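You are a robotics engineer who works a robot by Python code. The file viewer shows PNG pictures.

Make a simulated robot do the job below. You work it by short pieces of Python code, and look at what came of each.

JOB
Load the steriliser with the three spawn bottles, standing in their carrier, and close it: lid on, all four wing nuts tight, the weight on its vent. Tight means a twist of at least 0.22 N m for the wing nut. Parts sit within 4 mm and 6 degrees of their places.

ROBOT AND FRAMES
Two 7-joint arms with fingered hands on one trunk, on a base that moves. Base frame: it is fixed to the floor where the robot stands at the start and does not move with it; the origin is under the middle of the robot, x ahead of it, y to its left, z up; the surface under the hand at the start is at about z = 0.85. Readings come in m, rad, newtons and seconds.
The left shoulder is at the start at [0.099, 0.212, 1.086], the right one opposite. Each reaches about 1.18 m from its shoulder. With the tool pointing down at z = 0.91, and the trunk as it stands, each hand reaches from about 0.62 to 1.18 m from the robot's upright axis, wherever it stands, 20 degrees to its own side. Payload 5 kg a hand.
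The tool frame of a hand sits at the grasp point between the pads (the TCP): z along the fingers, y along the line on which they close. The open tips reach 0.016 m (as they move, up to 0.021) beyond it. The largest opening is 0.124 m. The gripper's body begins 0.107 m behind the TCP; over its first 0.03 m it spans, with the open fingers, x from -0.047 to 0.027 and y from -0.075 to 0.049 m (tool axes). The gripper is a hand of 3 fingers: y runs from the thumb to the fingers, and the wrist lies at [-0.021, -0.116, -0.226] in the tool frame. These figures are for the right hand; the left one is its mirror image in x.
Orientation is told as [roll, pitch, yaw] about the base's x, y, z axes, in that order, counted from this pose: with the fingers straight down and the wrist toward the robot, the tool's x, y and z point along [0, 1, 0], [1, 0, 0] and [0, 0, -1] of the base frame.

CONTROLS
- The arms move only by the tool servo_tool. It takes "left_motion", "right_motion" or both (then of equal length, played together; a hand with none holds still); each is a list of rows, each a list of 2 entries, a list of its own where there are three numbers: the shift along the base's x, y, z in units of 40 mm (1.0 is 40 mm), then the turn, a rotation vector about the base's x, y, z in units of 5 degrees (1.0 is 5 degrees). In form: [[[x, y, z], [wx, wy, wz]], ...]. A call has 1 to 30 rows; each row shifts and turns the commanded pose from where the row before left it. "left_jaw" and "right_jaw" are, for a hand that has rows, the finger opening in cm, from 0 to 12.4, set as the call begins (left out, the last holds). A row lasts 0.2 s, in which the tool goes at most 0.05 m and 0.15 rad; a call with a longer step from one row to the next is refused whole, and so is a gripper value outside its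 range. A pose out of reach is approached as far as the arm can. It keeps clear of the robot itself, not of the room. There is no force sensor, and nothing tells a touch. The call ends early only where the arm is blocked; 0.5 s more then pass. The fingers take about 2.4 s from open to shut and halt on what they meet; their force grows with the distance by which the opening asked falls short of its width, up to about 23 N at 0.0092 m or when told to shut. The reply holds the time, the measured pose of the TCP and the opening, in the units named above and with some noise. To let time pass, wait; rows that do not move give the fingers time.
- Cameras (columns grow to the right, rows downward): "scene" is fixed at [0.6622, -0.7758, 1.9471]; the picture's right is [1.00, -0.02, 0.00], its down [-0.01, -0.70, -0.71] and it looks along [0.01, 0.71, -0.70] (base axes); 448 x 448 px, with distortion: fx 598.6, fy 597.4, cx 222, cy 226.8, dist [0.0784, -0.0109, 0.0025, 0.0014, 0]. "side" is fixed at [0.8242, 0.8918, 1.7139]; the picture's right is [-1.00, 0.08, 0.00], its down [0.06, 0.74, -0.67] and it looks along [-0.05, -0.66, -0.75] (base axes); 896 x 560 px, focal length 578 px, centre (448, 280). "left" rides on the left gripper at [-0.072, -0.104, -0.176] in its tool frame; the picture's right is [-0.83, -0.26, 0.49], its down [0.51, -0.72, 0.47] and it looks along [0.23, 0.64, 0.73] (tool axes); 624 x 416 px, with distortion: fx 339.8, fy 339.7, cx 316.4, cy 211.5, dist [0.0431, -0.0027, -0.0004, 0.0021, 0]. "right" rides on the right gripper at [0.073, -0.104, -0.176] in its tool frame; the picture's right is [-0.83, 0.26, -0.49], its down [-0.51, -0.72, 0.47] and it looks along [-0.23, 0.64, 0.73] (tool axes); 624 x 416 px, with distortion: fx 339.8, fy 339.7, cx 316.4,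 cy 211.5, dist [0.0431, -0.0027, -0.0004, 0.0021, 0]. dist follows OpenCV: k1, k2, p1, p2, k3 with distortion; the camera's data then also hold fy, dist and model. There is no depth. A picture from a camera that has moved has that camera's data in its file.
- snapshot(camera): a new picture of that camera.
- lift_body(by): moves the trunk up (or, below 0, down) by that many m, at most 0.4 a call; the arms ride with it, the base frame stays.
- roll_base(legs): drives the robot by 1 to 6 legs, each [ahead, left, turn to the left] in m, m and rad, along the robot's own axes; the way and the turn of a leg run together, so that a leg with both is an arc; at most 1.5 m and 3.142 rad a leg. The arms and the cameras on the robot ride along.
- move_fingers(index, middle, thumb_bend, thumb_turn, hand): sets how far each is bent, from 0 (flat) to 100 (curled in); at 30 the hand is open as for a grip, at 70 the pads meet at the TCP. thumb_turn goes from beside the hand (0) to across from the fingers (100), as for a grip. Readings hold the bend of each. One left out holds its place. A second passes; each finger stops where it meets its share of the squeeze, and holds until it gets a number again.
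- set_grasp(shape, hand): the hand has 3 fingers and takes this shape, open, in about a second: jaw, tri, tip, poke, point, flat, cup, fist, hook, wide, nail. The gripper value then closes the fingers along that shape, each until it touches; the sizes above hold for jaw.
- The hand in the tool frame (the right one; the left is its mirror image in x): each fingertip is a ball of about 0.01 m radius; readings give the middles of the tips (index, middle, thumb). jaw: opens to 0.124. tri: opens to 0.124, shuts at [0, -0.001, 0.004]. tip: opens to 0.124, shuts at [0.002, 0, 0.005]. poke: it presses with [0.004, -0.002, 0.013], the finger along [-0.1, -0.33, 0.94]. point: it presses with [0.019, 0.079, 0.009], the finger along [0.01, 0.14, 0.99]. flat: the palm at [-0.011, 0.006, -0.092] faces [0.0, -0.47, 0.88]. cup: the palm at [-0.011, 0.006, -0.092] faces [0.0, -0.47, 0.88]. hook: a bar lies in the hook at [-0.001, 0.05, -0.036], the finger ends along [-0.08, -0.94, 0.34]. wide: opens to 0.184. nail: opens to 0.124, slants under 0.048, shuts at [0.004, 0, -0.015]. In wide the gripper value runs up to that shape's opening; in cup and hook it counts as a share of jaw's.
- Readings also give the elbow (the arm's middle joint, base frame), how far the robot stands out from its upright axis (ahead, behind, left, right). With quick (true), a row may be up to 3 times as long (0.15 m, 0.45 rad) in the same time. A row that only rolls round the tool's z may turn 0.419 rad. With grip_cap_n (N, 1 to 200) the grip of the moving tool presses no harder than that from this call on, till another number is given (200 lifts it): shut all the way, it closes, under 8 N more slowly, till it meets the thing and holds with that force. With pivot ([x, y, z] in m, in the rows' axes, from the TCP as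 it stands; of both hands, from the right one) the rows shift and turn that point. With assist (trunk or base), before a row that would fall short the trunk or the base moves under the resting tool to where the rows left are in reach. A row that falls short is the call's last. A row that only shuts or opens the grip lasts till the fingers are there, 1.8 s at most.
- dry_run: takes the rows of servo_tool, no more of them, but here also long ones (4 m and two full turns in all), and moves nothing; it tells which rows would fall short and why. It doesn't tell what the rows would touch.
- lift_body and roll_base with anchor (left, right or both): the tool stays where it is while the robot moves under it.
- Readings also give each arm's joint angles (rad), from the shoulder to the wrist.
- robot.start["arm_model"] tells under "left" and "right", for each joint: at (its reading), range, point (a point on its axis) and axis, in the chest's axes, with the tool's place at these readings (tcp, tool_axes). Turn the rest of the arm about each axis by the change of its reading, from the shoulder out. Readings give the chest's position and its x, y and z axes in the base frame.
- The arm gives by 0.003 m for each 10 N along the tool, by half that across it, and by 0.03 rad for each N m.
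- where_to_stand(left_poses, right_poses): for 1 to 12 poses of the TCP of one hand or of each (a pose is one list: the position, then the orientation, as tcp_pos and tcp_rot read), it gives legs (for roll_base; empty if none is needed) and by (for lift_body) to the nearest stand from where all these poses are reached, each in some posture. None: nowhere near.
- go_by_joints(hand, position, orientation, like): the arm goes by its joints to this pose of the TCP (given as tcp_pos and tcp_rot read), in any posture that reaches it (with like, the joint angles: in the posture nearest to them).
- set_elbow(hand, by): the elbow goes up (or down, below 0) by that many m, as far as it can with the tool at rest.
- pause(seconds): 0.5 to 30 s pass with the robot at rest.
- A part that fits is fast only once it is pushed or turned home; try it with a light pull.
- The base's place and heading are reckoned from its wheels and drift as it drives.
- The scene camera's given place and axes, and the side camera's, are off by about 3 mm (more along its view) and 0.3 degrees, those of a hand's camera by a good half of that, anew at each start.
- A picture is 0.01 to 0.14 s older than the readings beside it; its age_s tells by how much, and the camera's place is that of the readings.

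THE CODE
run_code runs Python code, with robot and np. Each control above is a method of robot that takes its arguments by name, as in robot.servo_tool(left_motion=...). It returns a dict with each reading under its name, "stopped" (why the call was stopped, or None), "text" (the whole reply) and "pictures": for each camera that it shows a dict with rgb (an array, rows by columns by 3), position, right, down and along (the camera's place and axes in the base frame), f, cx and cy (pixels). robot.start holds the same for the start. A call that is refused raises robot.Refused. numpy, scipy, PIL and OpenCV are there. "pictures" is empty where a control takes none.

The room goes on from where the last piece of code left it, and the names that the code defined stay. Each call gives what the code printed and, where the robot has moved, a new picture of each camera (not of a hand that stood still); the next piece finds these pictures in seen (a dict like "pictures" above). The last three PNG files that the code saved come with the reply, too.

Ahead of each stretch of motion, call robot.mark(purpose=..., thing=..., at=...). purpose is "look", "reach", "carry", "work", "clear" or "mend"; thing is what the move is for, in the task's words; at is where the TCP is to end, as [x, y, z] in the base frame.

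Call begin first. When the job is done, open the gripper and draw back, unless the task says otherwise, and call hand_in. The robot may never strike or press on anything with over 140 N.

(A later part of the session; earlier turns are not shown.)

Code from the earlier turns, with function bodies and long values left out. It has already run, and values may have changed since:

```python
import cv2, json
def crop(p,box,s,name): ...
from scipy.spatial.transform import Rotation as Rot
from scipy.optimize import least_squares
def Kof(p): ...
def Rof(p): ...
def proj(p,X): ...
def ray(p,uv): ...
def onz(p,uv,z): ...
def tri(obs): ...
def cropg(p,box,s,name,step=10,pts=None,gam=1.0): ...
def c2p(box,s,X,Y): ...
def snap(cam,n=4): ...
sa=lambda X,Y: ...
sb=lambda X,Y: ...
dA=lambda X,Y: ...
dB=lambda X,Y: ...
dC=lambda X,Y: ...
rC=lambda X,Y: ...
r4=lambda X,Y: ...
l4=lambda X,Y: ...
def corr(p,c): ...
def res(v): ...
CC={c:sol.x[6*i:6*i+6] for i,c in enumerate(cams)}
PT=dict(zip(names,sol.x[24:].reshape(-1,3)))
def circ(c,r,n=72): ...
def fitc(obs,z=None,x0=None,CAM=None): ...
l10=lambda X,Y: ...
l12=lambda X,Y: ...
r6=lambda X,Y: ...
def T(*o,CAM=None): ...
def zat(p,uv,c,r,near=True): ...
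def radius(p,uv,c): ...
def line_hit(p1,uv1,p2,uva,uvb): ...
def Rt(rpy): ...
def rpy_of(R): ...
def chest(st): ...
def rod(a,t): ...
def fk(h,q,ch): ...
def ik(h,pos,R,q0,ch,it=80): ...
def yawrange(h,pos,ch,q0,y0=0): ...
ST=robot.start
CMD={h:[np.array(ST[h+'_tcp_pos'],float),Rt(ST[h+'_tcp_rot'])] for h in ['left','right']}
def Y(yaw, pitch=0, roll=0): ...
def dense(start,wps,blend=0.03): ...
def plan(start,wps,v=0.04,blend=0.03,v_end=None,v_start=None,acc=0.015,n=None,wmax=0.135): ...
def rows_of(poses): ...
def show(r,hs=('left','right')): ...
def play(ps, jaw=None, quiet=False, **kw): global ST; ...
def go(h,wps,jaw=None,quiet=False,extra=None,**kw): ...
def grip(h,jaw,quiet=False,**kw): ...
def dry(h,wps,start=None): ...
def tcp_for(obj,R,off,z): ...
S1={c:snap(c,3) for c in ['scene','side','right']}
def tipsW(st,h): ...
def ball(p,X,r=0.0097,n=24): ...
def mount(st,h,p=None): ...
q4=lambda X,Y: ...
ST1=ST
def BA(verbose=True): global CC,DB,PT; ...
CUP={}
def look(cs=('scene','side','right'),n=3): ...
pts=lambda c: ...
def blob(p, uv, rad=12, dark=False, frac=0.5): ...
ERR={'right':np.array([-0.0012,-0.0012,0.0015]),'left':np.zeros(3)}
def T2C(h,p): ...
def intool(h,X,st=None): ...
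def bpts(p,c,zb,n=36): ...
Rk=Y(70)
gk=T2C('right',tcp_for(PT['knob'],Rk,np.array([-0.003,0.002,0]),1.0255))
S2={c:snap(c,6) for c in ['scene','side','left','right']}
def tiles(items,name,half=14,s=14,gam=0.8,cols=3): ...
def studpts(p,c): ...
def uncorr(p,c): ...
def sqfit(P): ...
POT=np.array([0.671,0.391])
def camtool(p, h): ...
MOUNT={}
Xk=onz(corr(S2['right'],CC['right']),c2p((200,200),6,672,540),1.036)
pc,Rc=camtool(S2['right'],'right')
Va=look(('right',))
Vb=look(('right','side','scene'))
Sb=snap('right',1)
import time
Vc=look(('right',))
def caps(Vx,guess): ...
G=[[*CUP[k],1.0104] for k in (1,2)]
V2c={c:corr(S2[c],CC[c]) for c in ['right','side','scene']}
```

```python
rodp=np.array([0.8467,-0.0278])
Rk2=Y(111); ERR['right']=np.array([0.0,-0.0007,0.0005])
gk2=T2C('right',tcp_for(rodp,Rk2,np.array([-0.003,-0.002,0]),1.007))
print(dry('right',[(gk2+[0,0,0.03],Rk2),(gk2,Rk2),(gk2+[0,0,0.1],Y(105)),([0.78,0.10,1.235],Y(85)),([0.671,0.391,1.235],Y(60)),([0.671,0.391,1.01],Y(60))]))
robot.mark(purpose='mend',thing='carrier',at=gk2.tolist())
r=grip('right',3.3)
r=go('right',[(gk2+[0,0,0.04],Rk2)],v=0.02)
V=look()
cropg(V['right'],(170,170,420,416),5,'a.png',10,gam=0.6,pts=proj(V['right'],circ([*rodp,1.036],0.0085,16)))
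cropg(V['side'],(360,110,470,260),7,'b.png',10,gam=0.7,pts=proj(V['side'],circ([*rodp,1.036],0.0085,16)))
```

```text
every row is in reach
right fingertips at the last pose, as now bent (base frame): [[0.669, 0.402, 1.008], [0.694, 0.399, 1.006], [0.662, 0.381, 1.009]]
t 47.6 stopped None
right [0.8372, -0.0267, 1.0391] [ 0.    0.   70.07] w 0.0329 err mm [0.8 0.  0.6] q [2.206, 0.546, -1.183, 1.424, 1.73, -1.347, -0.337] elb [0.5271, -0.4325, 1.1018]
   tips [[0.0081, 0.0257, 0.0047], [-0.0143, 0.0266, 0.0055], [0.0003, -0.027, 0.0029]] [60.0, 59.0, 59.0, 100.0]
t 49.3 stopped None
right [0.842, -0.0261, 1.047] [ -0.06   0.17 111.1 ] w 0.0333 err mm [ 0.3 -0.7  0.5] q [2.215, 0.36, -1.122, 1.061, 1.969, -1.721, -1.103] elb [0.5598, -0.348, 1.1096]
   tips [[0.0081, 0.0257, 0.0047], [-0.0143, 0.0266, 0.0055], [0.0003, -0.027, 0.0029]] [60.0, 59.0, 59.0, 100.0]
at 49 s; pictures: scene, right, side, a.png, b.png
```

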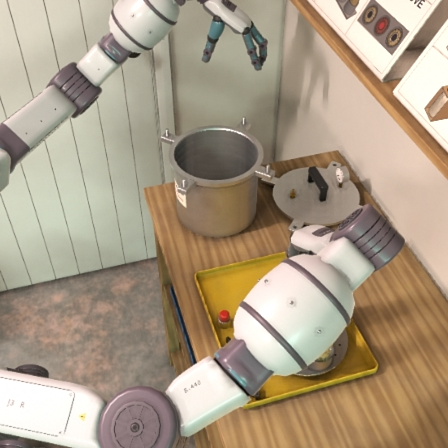

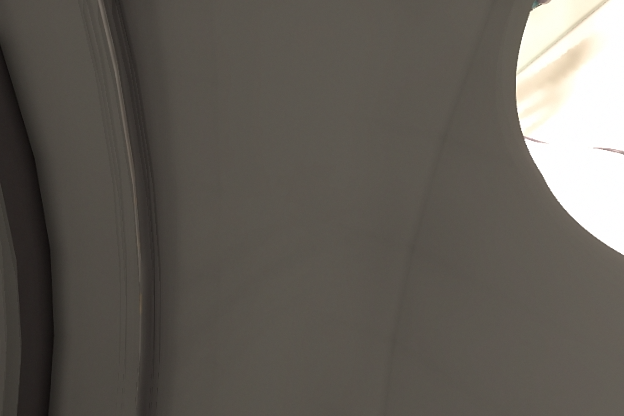

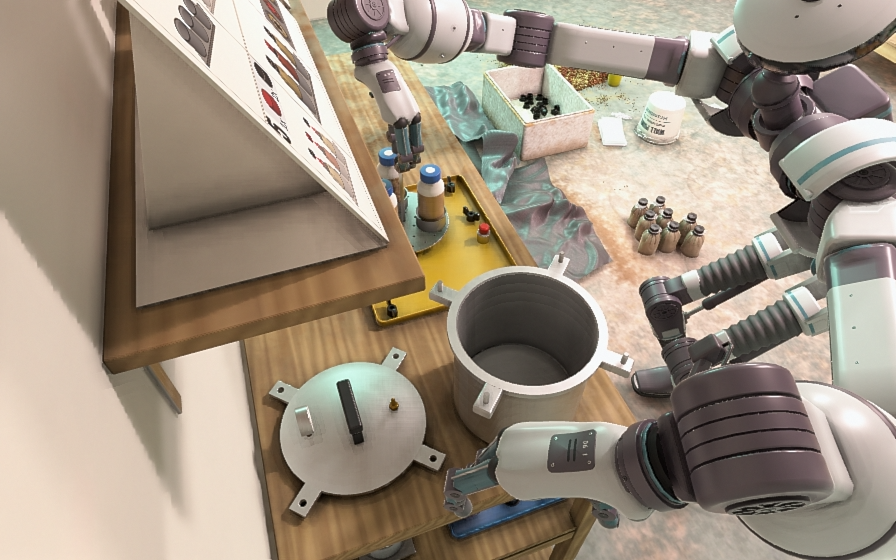

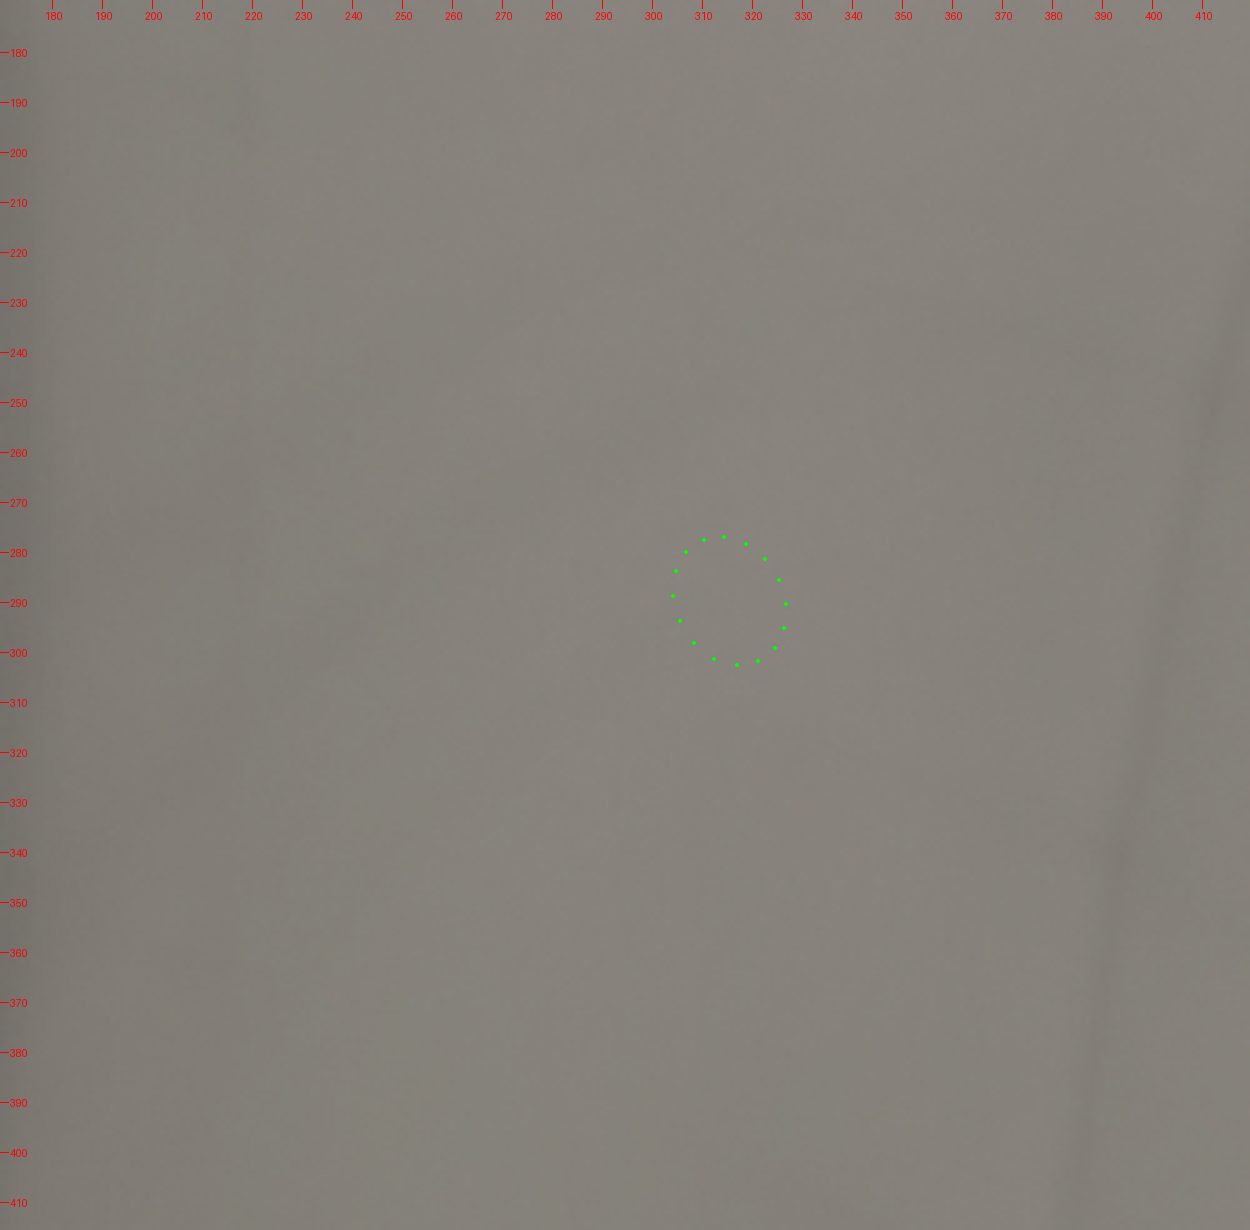

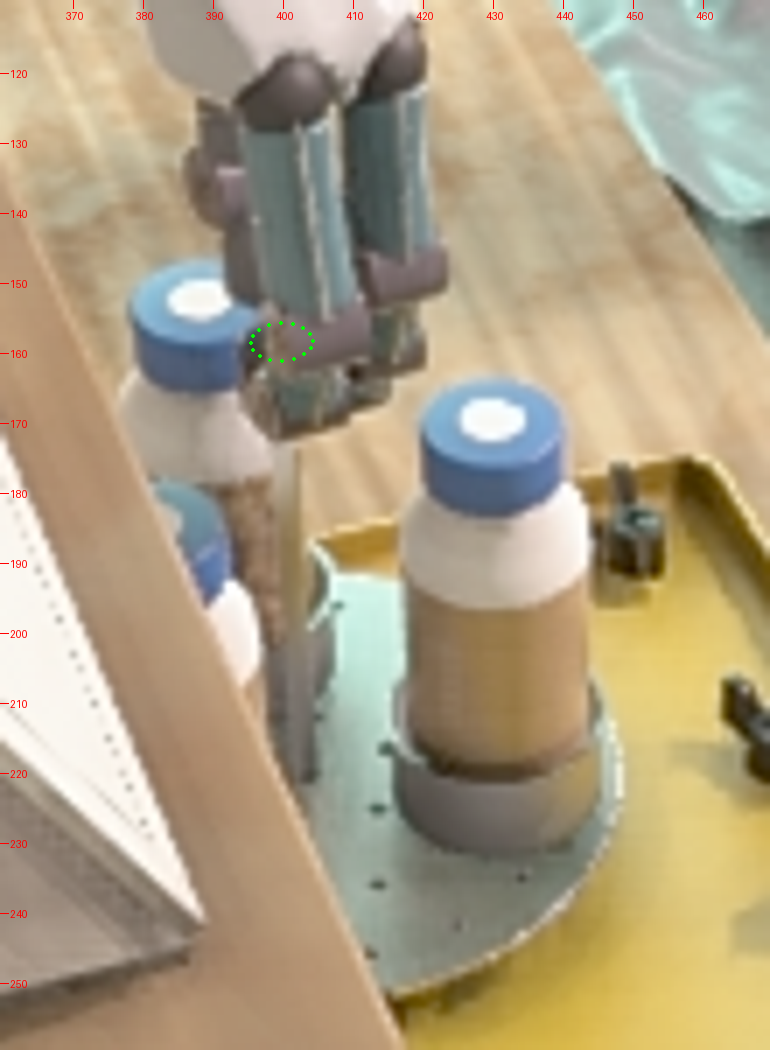

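```python
for uv0,uv1 in (((432.7,169.3),(429.8,169.3)),((391,152.5),(387.6,152.4))):
    a=blob(V2c['side'],uv0,8)[0]; b=blob(V['side'],uv1,8)[0]; print(a,b,onz(V2c['side'],a,1.0112),onz(V['side'],b,1.0112))
for uv0,uv1 in (((416,236),(413.4,236)),((437,235),(434,235)),((415,246),(412.2,245.6))):
    a=blob(V2c['side'],uv0,3,dark=True)[0]; b=blob(V['side'],uv1,3,dark=True)[0]; print(onz(V['side'],b,0.8754)-onz(V2c['side'],a,0.8754))
print('cap3',onz(V2c['right'],c2p((200,200),6,818,311),1.0112))
```

```text
[433.1353 169.6224] [429.7915 169.447 ] [ 0.7832 -0.0206  1.0112] [ 0.7897 -0.0216  1.0112]
[392.9094 150.5646] [387.9937 152.2129] [ 0.8607 -0.0883  1.0112] [ 0.8707 -0.0835  1.0112]
[ 0.0064 -0.001   0.    ]
[ 0.0069 -0.0006  0.    ]
[ 0.0059 -0.001   0.    ]
cap3 [0.8807 0.0186 1.0112]
at 49 s; pictures: none, as the robot has not moved
```

```python
rodp=np.array([0.8477,-0.0285])
ga=T2C('right',tcp_for(rodp,Rk2,np.array([-0.003,-0.0015,0]),1.007))
gk2=T2C('right',tcp_for(rodp,Rk2,np.array([-0.003,0.0028,0]),1.007))
r=go('right',[(ga+[0,0,0.034],Rk2),(ga,Rk2)],v=0.012,blend=0.003)
assert abs(ST['right_tcp_pos'][2]-1.007)<0.003
r=play({'right':[CMD['right'],CMD['right'],((ga+gk2)/2,Rk2),(gk2,Rk2)]+[(gk2,Rk2)]*3},{'right':0})
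V=look(('side',))
print(onz(V['side'],blob(V['side'],(429.8,169.3),8)[0],1.0112),onz(V['side'],blob(V['side'],(388,152.2),8)[0],1.0112))
print(intool('right',[*rodp,1.0]))
cropg(V['side'],(360,110,470,260),7,'b.png',10,gam=0.7)
```

```text
t 50.5 stopped None
right [0.8435, -0.0279, 1.005] [  0.06   0.23 110.81] w 0.0337 err mm [ 0.6 -1.4 -1.5] q [2.159, 0.375, -1.121, 1.094, 1.937, -1.689, -1.117] elb [0.5555, -0.3565, 1.0839]
   tips [[0.0081, 0.0257, 0.0047], [-0.0143, 0.0266, 0.0055], [0.0003, -0.027, 0.0029]] [60.0, 59.0, 59.0, 100.0]
t 54.3 stopped None
right [0.8448, -0.0311, 1.0061] [ -0.06   0.23 110.81] w 0.0 err mm [ 0.4 -0.5 -0.4] q [2.173, 0.384, -1.14, 1.096, 1.955, -1.684, -1.122] elb [0.5558, -0.3618, 1.0824]
   tips [[0.0093, 0.0047, 0.0054], [-0.0145, 0.0, 0.0043], [0.0001, -0.0124, 0.0036]] [71.0, 72.0, 68.0, 100.0]
[ 0.7899 -0.0243  1.0112] [ 0.8739 -0.0844  1.0112]
[-0.0026  0.0028  0.006 ]
at 54 s; pictures: scene, right, side, b.png
```

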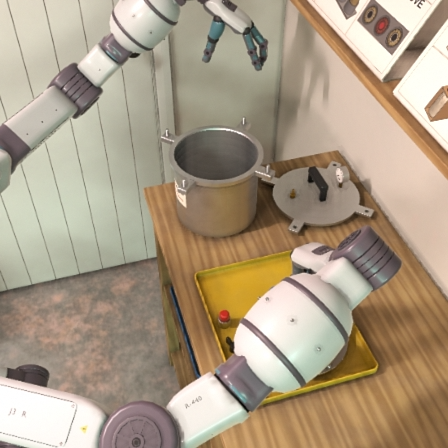

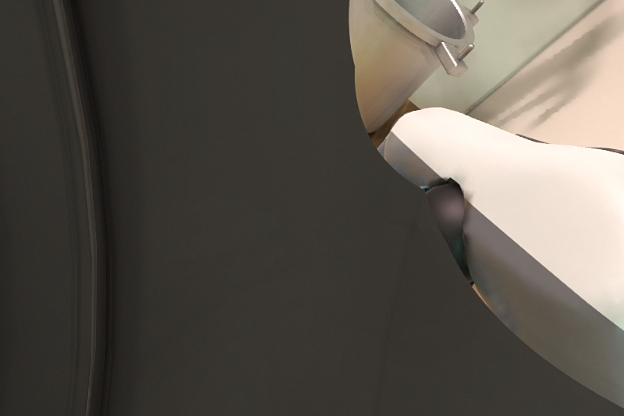

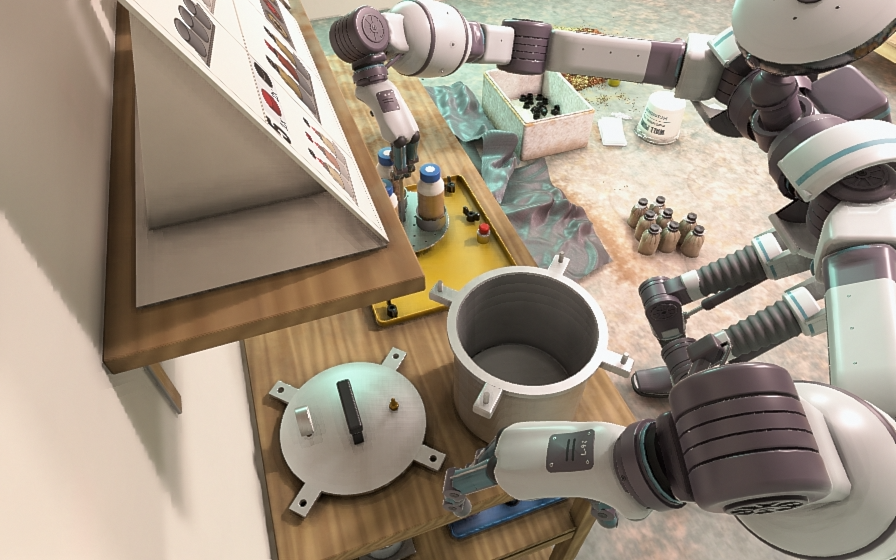

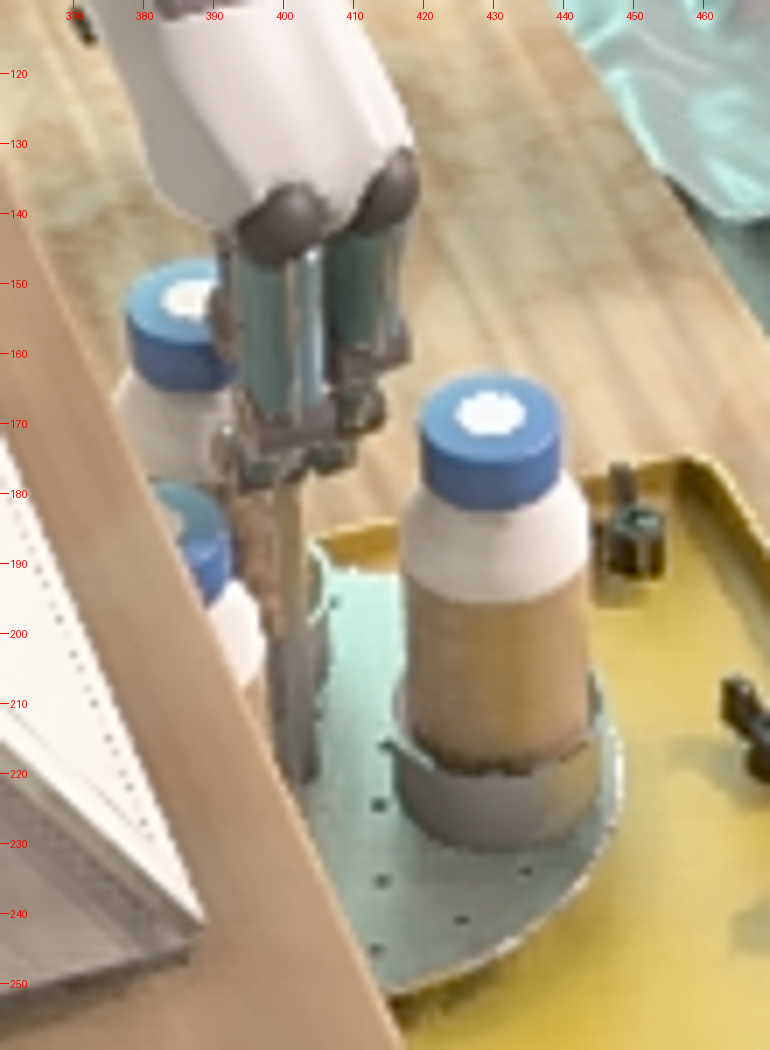

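```python
robot.mark(purpose='carry',thing='carrier',at=[0.671,0.391,1.012])
r=go('right',[(gk2+[0,0,0.03],Rk2)],v=0.008)
V=look(('side',))
for k,(xy,z) in {'cap1':((0.7899,-0.023),1.04)}.items():
    u=blob(V['side'],proj(V['side'],[*xy,z-0.004])[0],8)[0]; print(u,zat(V['side'],u,np.array(xy),0.0001))
print(camtool(snap('right',1),'right')[0]-CMD['right'][0])
cropg(V['side'],(360,100,470,260),7,'b.png',10,gam=0.7,pts=proj(V['side'],circ([*rodp,0.8754+0.026],0.096,72)))
```

```text
t 56.3 stopped None
right [0.8445, -0.03, 1.0371] [  0.06   0.34 110.81] w 0.0 err mm [0.1 0.6 0.6] q [2.206, 0.368, -1.119, 1.07, 1.96, -1.719, -1.105] elb [0.5555, -0.3537, 1.1019]
   tips [[0.006, -0.0015, 0.003], [-0.0166, 0.0043, 0.0058], [-0.0069, -0.008, 0.0024]] [72.0, 71.0, 69.0, 100.0]
[427.4882 160.5481] 1.0315105278428773
[-0.0017 -0.0025  0.0007]
at 56 s; pictures: scene, right, side, b.png
```

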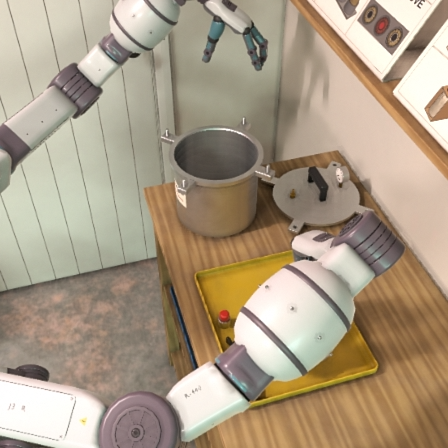

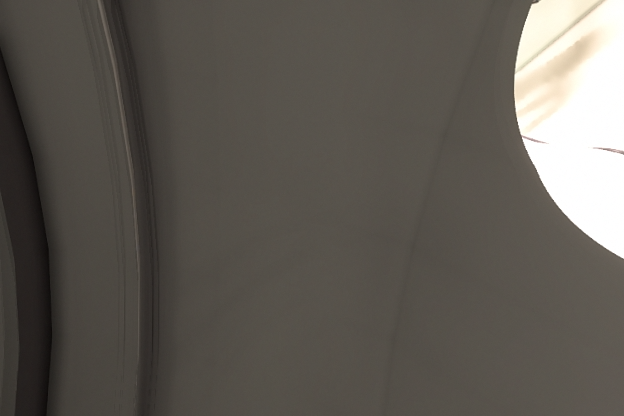

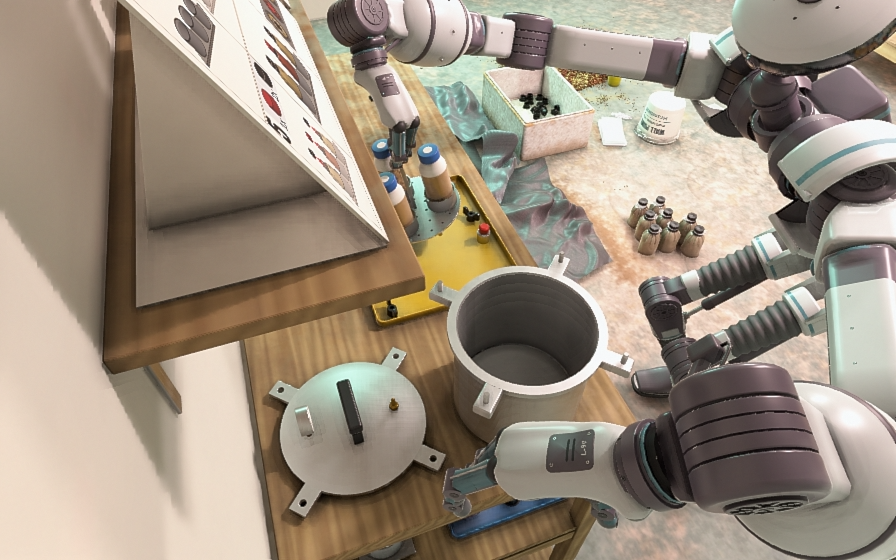

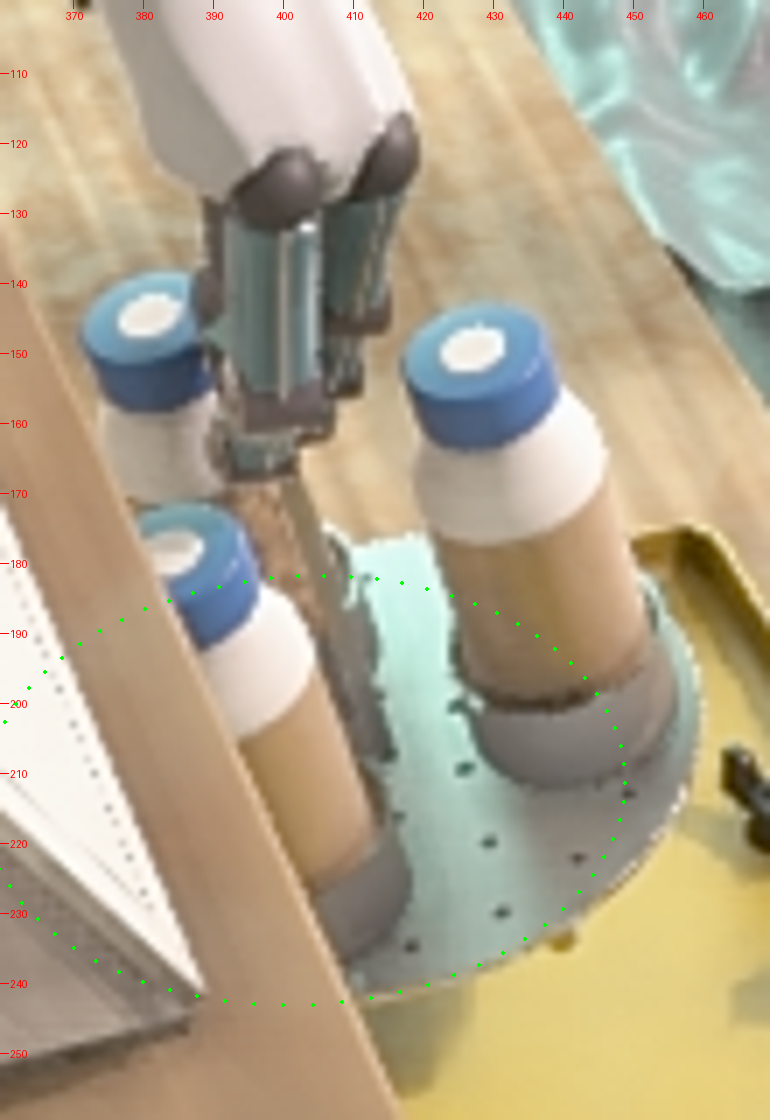

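```python
# carrier model, origin on the rod axis at plate top, as it first stood
O=np.array([0.8414,-0.0275,0.8753])
HOLES=[]
for k in range(1,11): HOLES.append(PT['ch%d'%k]-O)
ex=[onz(V2c['side'],blob(V2c['side'],uv,3,dark=True)[0],0.8753)-O for uv in [(416,236),(437,235),(415,246),(427.6,241.5),(416.3,225.3)]]
print(np.array(ex)); print([ (round(np.hypot(*h[:2]),4),round(np.degrees(np.arctan2(h[1],h[0])),1)) for h in HOLES+ex])
CAPM=[np.array([0.7833,-0.0207,1.0112])-O,np.array([0.8636,-0.0828,1.0112])-O,np.array([0.8807,0.0186,1.0112])-O]
def fitpose(obs,x0,prior=None):
    def f(v):
        R=Rot.from_rotvec(v[3:]).as_matrix(); r=[proj(p,v[:3]+R@X)[0]-np.array(uv) for p,X,uv in obs]
        if prior: r.append(prior(v))
        return np.concatenate(r)
    s=least_squares(f,x0,x_scale=[.001]*3+[.01]*3); return s.x,np.round(s.fun,1)
for it in range(2):
    Vs=look(('side',),2)['side']
    cu=[blob(Vs,c2p((360,100),7,*u),8)[0] for u in [(472,350),(150,315),(172,553)]]
    hu=[blob(Vs,c2p((360,100),7,*u),3,dark=True)[0] for u in [(488,842),(629,793),(502,913),(578,858),(465,768)]]
    print(cu)
    obs=[(Vs,CAPM[i],cu[i]) for i in range(2)]+[(Vs,CAPM[2],cu[2]+[-0.5,0])]+[(Vs,ex[i],hu[i]) for i in range(5)]
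    kn=np.array(ST['right_tcp_pos'])+DB['right']+Rk2@[-0.004,0.007,0.004]
    v,rr=fitpose(obs,np.r_[0.83,-0.03,0.9,0,0.15,0],lambda v:(v[:3]+Rot.from_rotvec(v[3:]).apply([0,0,0.13])-kn)/0.006)
    print(v[:3],np.degrees(v[3:]),rr,'rod at tips',intool('right',v[:3]+Rot.from_rotvec(v[3:]).apply([0,0,0.13])),'knob bottom',intool('right',v[:3]+Rot.from_rotvec(v[3:]).apply([0,0,0.14])))
    time.sleep(0.5)
```

```text
[[-0.0194  0.05   -0.    ]
 [-0.0623  0.0498  0.    ]
 [-0.0158  0.0788  0.    ]
 [-0.0416  0.0687  0.    ]
 [-0.0205  0.0173  0.    ]]
[(np.float64(0.0528), np.float64(171.7)), (np.float64(0.0533), np.float64(-67.9)), (np.float64(0.0531), np.float64(51.5)), (np.float64(0.0793), np.float64(-117.9)), (np.float64(0.0796), np.float64(-97.9)), (np.float64(0.0794), np.float64(101.5)), (np.float64(0.053), np.float64(111.4)), (np.float64(0.0801), np.float64(1.8)), (np.float64(0.0798), np.float64(-18.0)), (np.float64(0.0794), np.float64(-158.0)), (np.float64(0.0536), np.float64(111.2)), (np.float64(0.0797), np.float64(141.4)), (np.float64(0.0803), np.float64(101.4)), (np.float64(0.0804), np.float64(121.2)), (np.float64(0.0268), np.float64(139.8))]
[array([427.0645, 149.3636]), array([380.9052, 144.5015]), array([380.5032, 179.366 ])]
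[ 0.8211 -0.0295  0.9096] [-1.5515 13.5334  9.1716] [-1.   0.2  0.1 -0.1  1.1 -0.2 -0.  -0.   0.1  0.  -0.4  0.1 -0.2  0.3  0.6 -0.2  0.7 -0.1  0.5] rod at tips [-0.0074  0.0051  0.001 ] knob bottom [-0.0097  0.0046 -0.0087]
[array([427.06  , 149.3634]), array([380.8951, 144.5015]), array([380.4886, 179.3963])]
[ 0.8211 -0.0295  0.9096] [-1.5736 13.5394  9.1795] [-1.   0.2  0.1 -0.1  1.1 -0.2 -0.  -0.   0.1  0.  -0.4  0.1 -0.2  0.3  0.6 -0.2  0.7 -0.1  0.5] rod at tips [-0.0074  0.0051  0.001 ] knob bottom [-0.0097  0.0046 -0.0087]
at 56 s; pictures: none, as the robot has not moved
```

```python
def carrier_side(v0,n=2,useknob=True):
    Vs=look(('side',),n)['side']; v=np.array(v0,float)
    return Vs
robot.mark(purpose='mend',thing='carrier',at=(gk2+[0,0,0.02]).tolist())
r=play({'right':plan(CMD['right'],[(gk2+[0,0,0.02],Rk2)],v=0.005)+[(gk2+[0,0,0.02],Rk2)]*3},{'right':0},grip_cap_n=7)
V=look(('side',))
cropg(V['side'],(360,100,470,260),7,'b.png',10,gam=0.7,pts=proj(V['side'],circ([*rodp,0.8754+0.02],0.096,72)))
```

```text
t 57.7 stopped None
right [0.844, -0.0313, 1.0267] [  0.06   0.34 110.81] w 0.0 err mm [-0.4 -0.7  0.2] q [2.192, 0.375, -1.126, 1.08, 1.958, -1.707, -1.11] elb [0.5561, -0.3564, 1.0984]
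   tips [[0.0082, -0.0001, 0.004], [-0.0168, 0.0045, 0.0061], [-0.0041, -0.0083, 0.0029]] [71.0, 71.0, 70.0, 100.0]
at 58 s; pictures: scene, right, side, b.png
```

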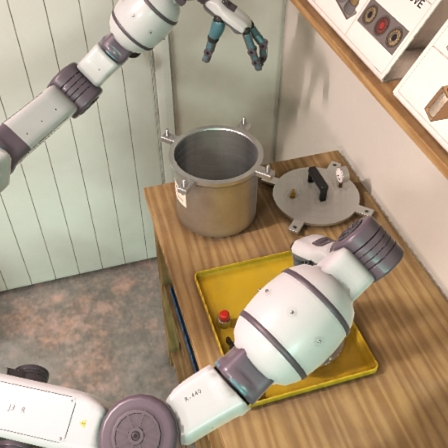

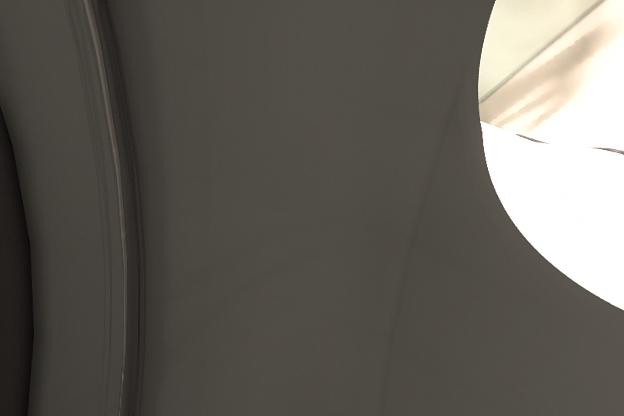

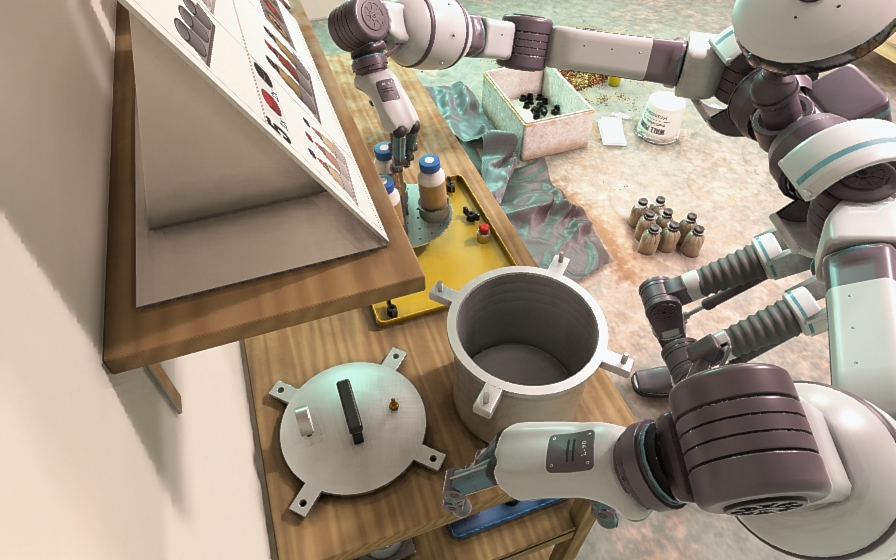

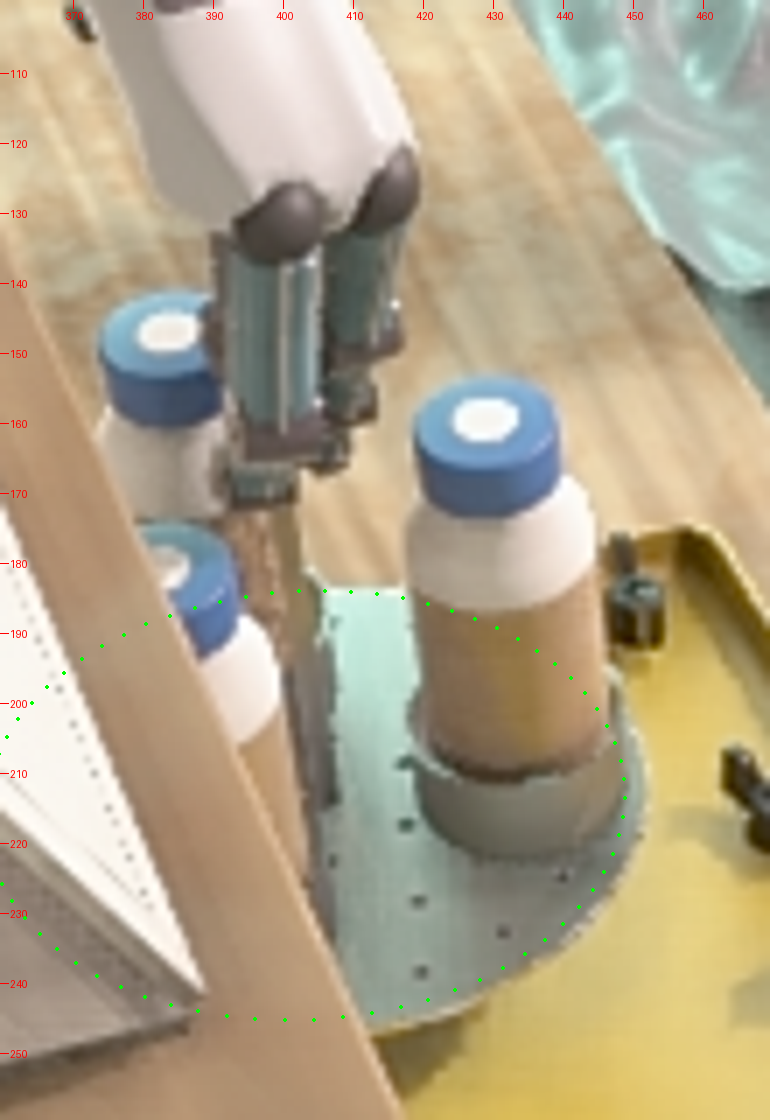

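```python
Vs=V['side']
cu=[blob(Vs,c2p((360,100),7,*u),8)[0] for u in [(485,419),(168,331)]]
hu=[blob(Vs,c2p((360,100),7,*u),3,dark=True)[0] for u in [(418,902),(563,876),(421,972),(503,933),(406,824)]]
obs=[(Vs,CAPM[i],cu[i]) for i in range(2)]+[(Vs,CAPM[2],c2p((360,100),7,157,568))]+[(Vs,ex[i],hu[i]) for i in range(5)]
kn=np.array(ST['right_tcp_pos'])+DB['right']+Rk2@[-0.004,0.006,0.002]
v,rr=fitpose(obs,np.r_[0.83,-0.03,0.9,0,0.05,0],lambda v:(v[:3]+Rot.from_rotvec(v[3:]).apply([0,0,0.13])-kn)/0.006)
print(v[:3],np.degrees(v[3:]),rr,'rod at tips',intool('right',v[:3]+Rot.from_rotvec(v[3:]).apply([0,0,0.13])),'plate',intool('right',v[:3]))
print('tilt in tool',np.degrees(Rk2.T@v[3:]))
c=CMD['right'][0]
print(dry('right',[(c+[0,0,0.05],Y(100)),([0.815,0.02,1.15],Y(85)),([0.775,0.12,1.232],Y(70)),([0.671,0.391,1.232],Y(55))]))
```

```text
[ 0.8412 -0.0273  0.8941] [-1.0321  3.2946  7.0518] [ 0.2 -0.1  0.3  0.1 -0.3  0.1 -0.   0.1 -0.1 -0.3  0.2 -0.   0.1 -0.  -0.3  0.2  0.2  0.1 -0.1] rod at tips [-0.0056  0.0061  0.0028] plate [0.0021 0.0069 0.1325]
tilt in tool [-0.2171  3.4456 -7.0518]
every row is in reach
right fingertips at the last pose, as now bent (base frame): [[0.665, 0.395, 1.229], [0.688, 0.385, 1.227], [0.669, 0.381, 1.23]]
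at 58 s; pictures: scene, side
```

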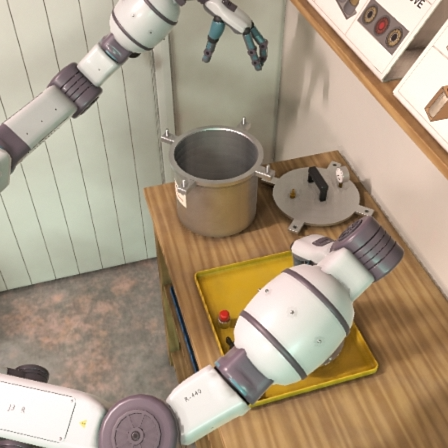

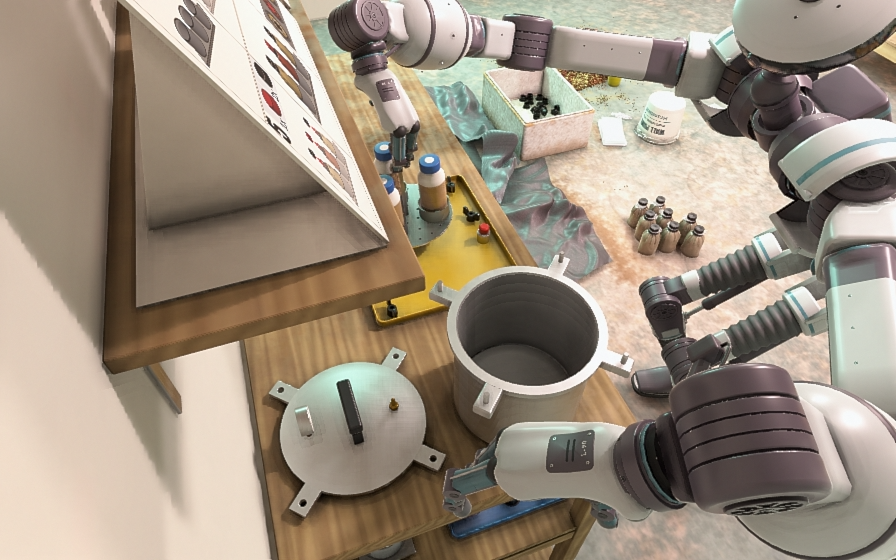

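```python
def YT(yaw,ty=0,tx=0): return Y(yaw)@Rot.from_rotvec(np.radians([tx,ty,0])).as_matrix()
robot.mark(purpose='carry',thing='carrier',at=[0.671,0.391,1.012])
r=go('right',[(c+[0,0,0.025],YT(105,-1)),([0.81,0.03,1.10],YT(62,-3.4))],v=0.014,blend=0.02,acc=0.005,v_start=0.003,v_end=0.003,wmax=0.085)
V=look()
cropg(V['right'],(130,200,400,416),5,'a.png',10,gam=0.6)
cropg(V['side'],(360,100,500,260),7,'b.png',10,gam=0.7)
```

```text
t 60.8 stopped None
right [0.8103, 0.03, 1.1026] [-3.04 -0.29 62.05] w 0.0 err mm [0.3 0.  2.6] q [2.321, 0.501, -1.232, 1.515, 1.639, -1.319, -0.052] elb [0.5271, -0.4112, 1.1546]
   tips [[0.0078, 0.0017, 0.0038], [-0.0168, 0.0045, 0.0061], [-0.0041, -0.0083, 0.0029]] [71.0, 71.0, 70.0, 100.0]
at 61 s; pictures: scene, right, side, a.png, b.png
```

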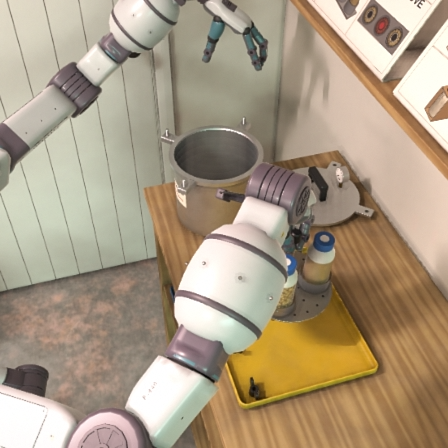

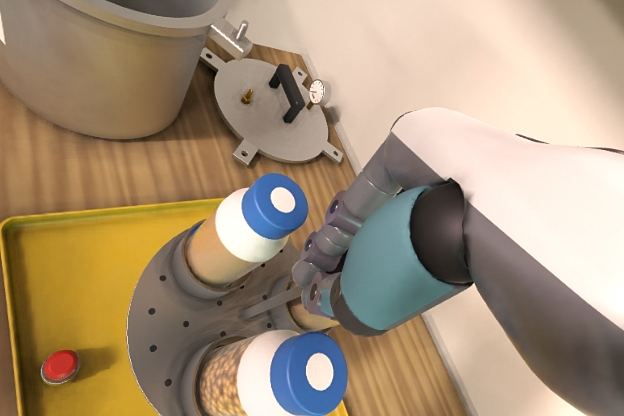

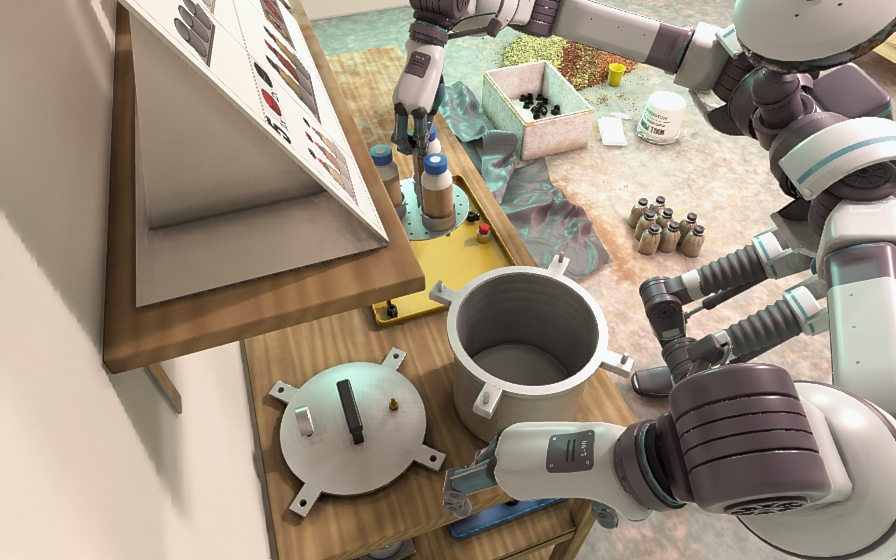

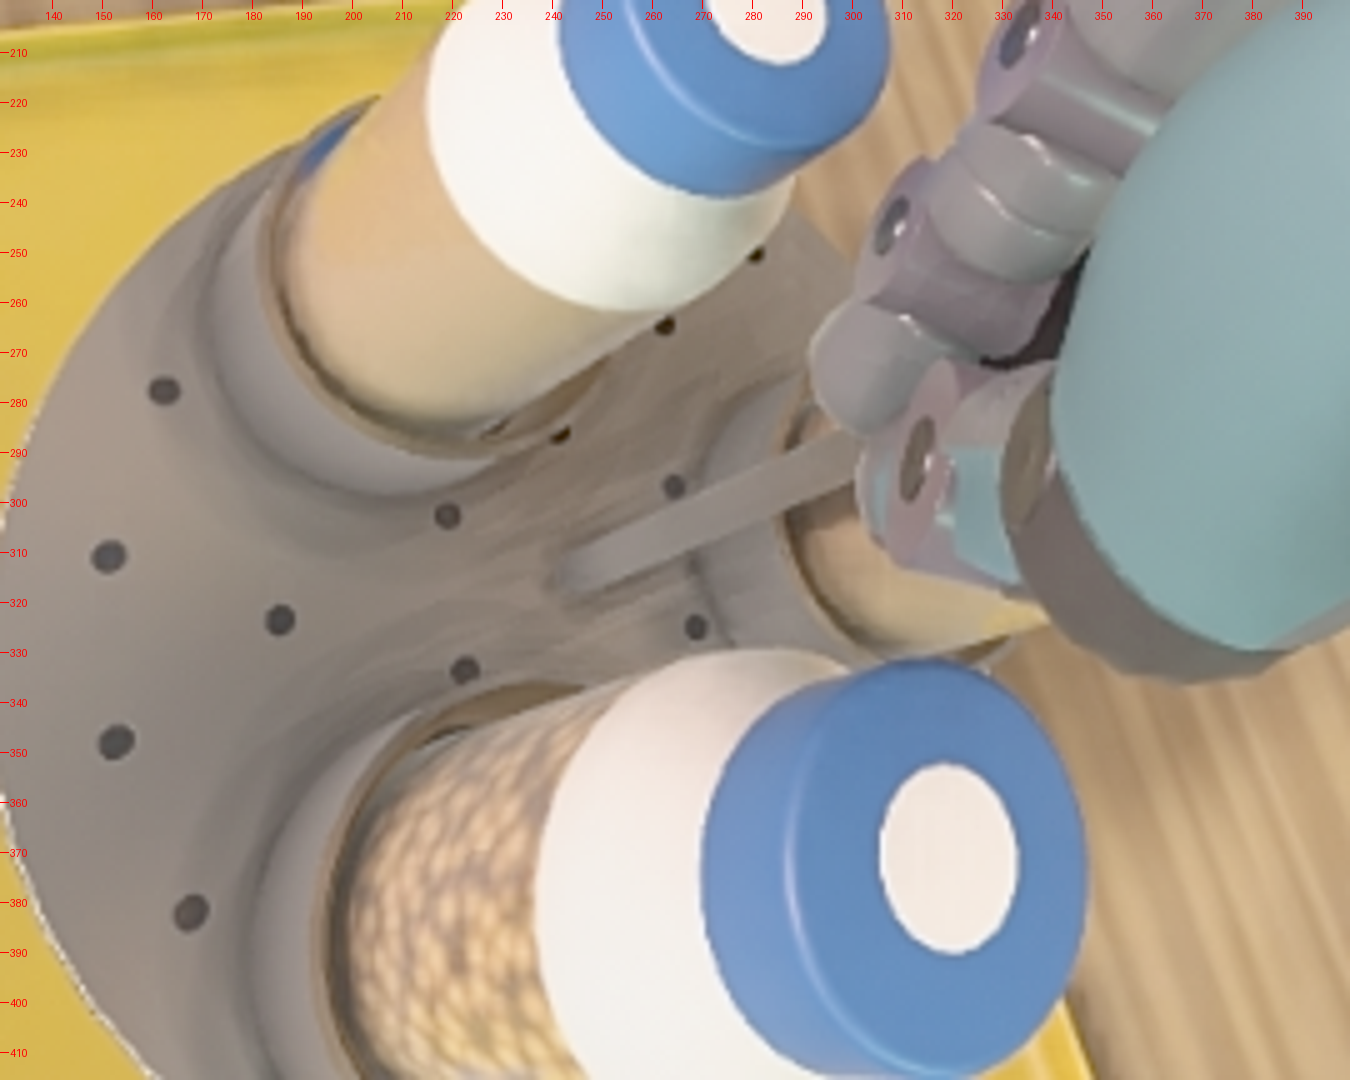

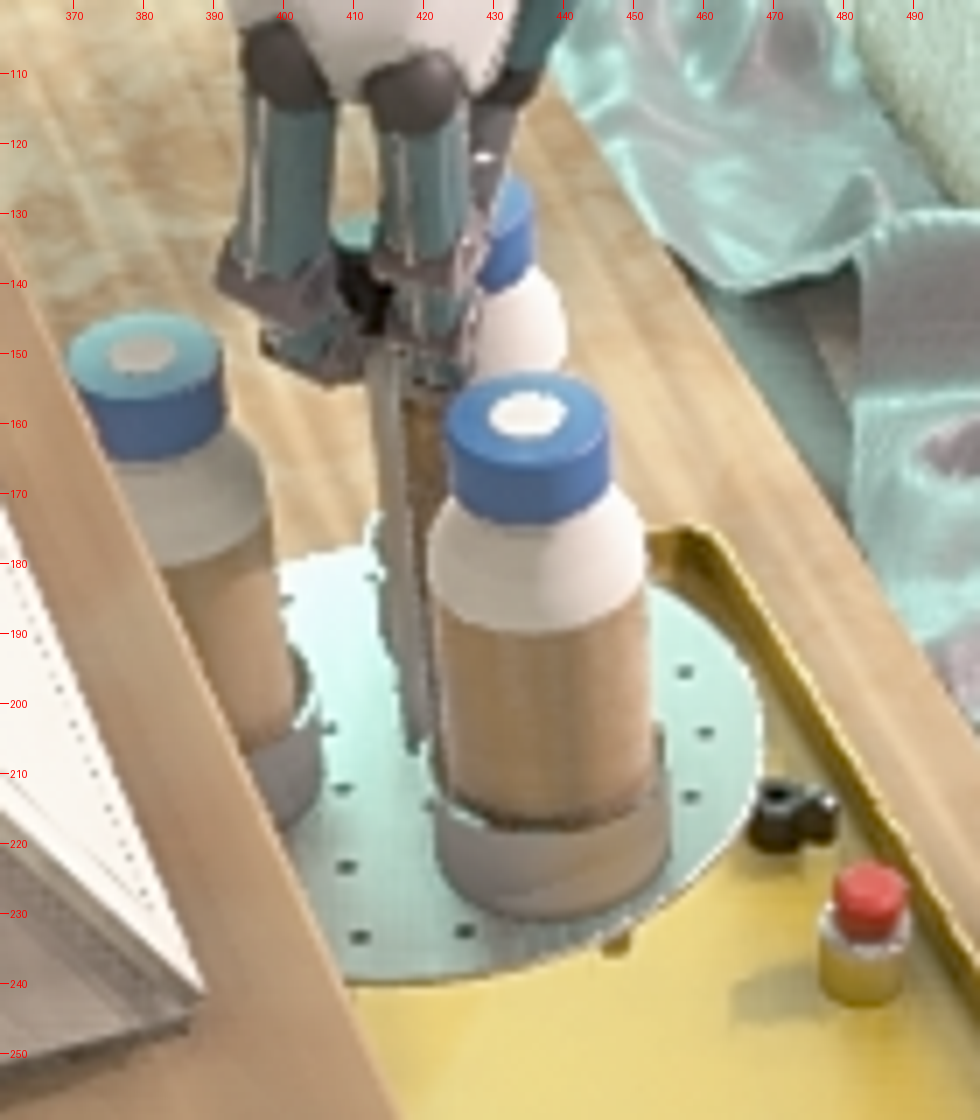

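```python
HM=np.array([[r_*np.cos(a),r_*np.sin(a),0] for r_,n,a0 in ((0.0266,6,21.6),(0.0532,12,21.6),(0.0798,18,1.7)) for a in np.radians(a0+360/n*np.arange(n))])
def darkspots(p,box,rad,thr=12):
    g=p['rgb'].astype(float).mean(2); b=cv2.GaussianBlur(g,(0,0),rad*0.6); m=cv2.medianBlur(g.astype(np.uint8),int(rad*5)//2*2+1).astype(float)
    d=m-b; mx=cv2.dilate(d,np.ones((5,5)))
    ys,xs=np.nonzero((d==mx)&(d>thr)); out=[]
    for x,y in zip(xs,ys):
        if box[0]<x<box[2] and box[1]<y<box[3]:
            w=np.clip(d[y-2:y+3,x-2:x+3]-0.5*d[y,x],0,None)
            if w.shape==(5,5): out.append([x+(w.sum(0)@np.arange(-2,3))/w.sum(),y+(w.sum(1)@np.arange(-2,3))/w.sum()])
    return np.array(out)
def pose_pts(v,X): return v[:3]+Rot.from_rotvec(v[3:]).apply(X)
def refine_carrier(Vx,v,tols=(3,1.5,1.0),cs=('right','side')):
    for tol in tols:
        obs=[]
        for c_ in cs:
            p=Vx[c_]; uv=proj(p,pose_pts(v,HM)); ds=darkspots(p,(uv[:,0].min()-8,uv[:,1].min()-8,uv[:,0].max()+8,uv[:,1].max()+8),2.5 if c_ in('right','left') else 1.2,10)
            if len(ds)==0: continue
            for X,u in zip(HM,uv):
                dd=np.hypot(*(ds-u).T); j=dd.argmin()
                if dd[j]<tol: obs.append((p,X,ds[j]))
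        v,rr=fitpose(obs,v)
    return v,len(obs),np.abs(rr).mean()
capsW=[tri([(V['right'],blob(V['right'],(283,199),22)[0]),(V['side'],blob(V['side'],(434.8,158.6),8)[0])]),
       tri([(V['right'],blob(V['right'],(319,371),22)[0])]+[(V['side'],(424.5,129.5))]),
       tri([(V['scene'],blob(V['scene'],(324,240),7)[0]),(V['side'],c2p((360,100),7,142,354))])]
print(capsW)
obs=[(V['right'],CAPM[0],blob(V['right'],(283,199),22)[0]),(V['right'],CAPM[1],blob(V['right'],(319,371),22)[0]),(V['side'],CAPM[0],blob(V['side'],(434.8,158.6),8)[0]),(V['side'],CAPM[2],c2p((360,100),7,142,354)),(V['right'],np.zeros(3),c2p((130,200),5,568,575)),(V['side'],np.zeros(3),c2p((360,100),7,415,748))]
v,rr=fitpose(obs,np.r_[0.81,0.03,0.97,0,0,-0.7]); print(v[:3],np.degrees(v[3:]),rr)
v,n,e=refine_carrier(V,v,(5,3,1.5,1.0)); 
def rep(v):
    ax=Rot.from_rotvec(v[3:]).apply([0,0,1]); print('plate',v[:3],'lean of rod (deg, toward x,y)',np.degrees(ax[:2]),'in tool',intool('right',v[:3]),'knob bottom',intool('right',pose_pts(v,[0,0,0.14])))
print(n,e); rep(v); vcar=v
```

```text
[(array([0.7842, 0.0774, 1.1097]), array([0., 0., 0., 0.])), (array([ 0.7989, -0.0234,  1.1025]), array([-0.3, -0.1, -0.8, -0.6])), (array([0.8792, 0.038 , 1.1041]), array([-0.1,  0. , -0.1, -0. ]))]
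[0.8124 0.0362 0.9702] [  0.5921   4.0042 -44.8205] [-0.1  0.4 -0.2 -0.2  0.  -0.  -0.9  0.3  0.6 -0.3  1.3 -0.9]
22 0.20454545454545456
plate [0.8141 0.0364 0.9687] lean of rod (deg, toward x,y) [ 2.5458 -2.7477] in tool [0.0085 0.0069 0.1336] knob bottom [-0.0076  0.0046 -0.0054]
at 61 s; pictures: none, as the robot has not moved
```

```python
Rc=CMD['right'][1]; offc=vcar[:3]-CMD['right'][0]
tp=np.r_[POT,0]-offc; tp[2]=1.235
wps=[([0.785,0.11,1.235],Rc),(tp,Rc),(tp+[0,0,-0.025],Rc)]
t=dry('right',wps); print(t)
assert t.startswith('every')
r=go('right',wps,v=0.025,blend=0.022,acc=0.005,v_start=0.003,v_end=0.003)
V=look(('scene','side','right','left'))
v=vcar.copy(); v[:3]=CMD['right'][0]+offc
v,n,e=refine_carrier(V,v,(6,3,1.5,1.0)); print(n,e); rep(v); print(v[:2]-POT)
cropg(V['right'],(60,160,400,416),4,'a.png',20,gam=0.7,pts=np.r_[proj(V['right'],circ([*POT,1.045],0.103,90)),proj(V['right'],pose_pts(v,HM))])
cropg(V['side'],(420,190,650,420),5,'b.png',10,gam=0.8,pts=np.r_[proj(V['side'],circ([*POT,1.045],0.103,90)),proj(V['side'],pose_pts(v,HM))])
```

```text
every row is in reach
right fingertips at the last pose, as now bent (base frame): [[0.661, 0.388, 1.207], [0.685, 0.38, 1.206], [0.667, 0.374, 1.208]]
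t 66.3 stopped None
right [0.6662, 0.3846, 1.2113] [-3.32 -0.06 62.05] w 0.0 err mm [-0.7  0.   1.3] q [2.697, -0.086, -1.431, 1.223, 1.766, -1.21, 0.311] elb [0.5128, -0.1362, 1.3165]
   tips [[0.0078, 0.0017, 0.0038], [-0.017, 0.0046, 0.0062], [-0.0045, -0.0097, 0.003]] [71.0, 71.0, 70.0, 100.0]
24 0.14583333333333334
plate [0.6728 0.3869 1.0773] lean of rod (deg, toward x,y) [ 0.9049 -0.8074] in tool [0.0048 0.0051 0.1339] knob bottom [-0.0062  0.0046 -0.0057]
[ 0.0018 -0.0041]
at 66 s; pictures: scene, right, side, a.png, b.png
```

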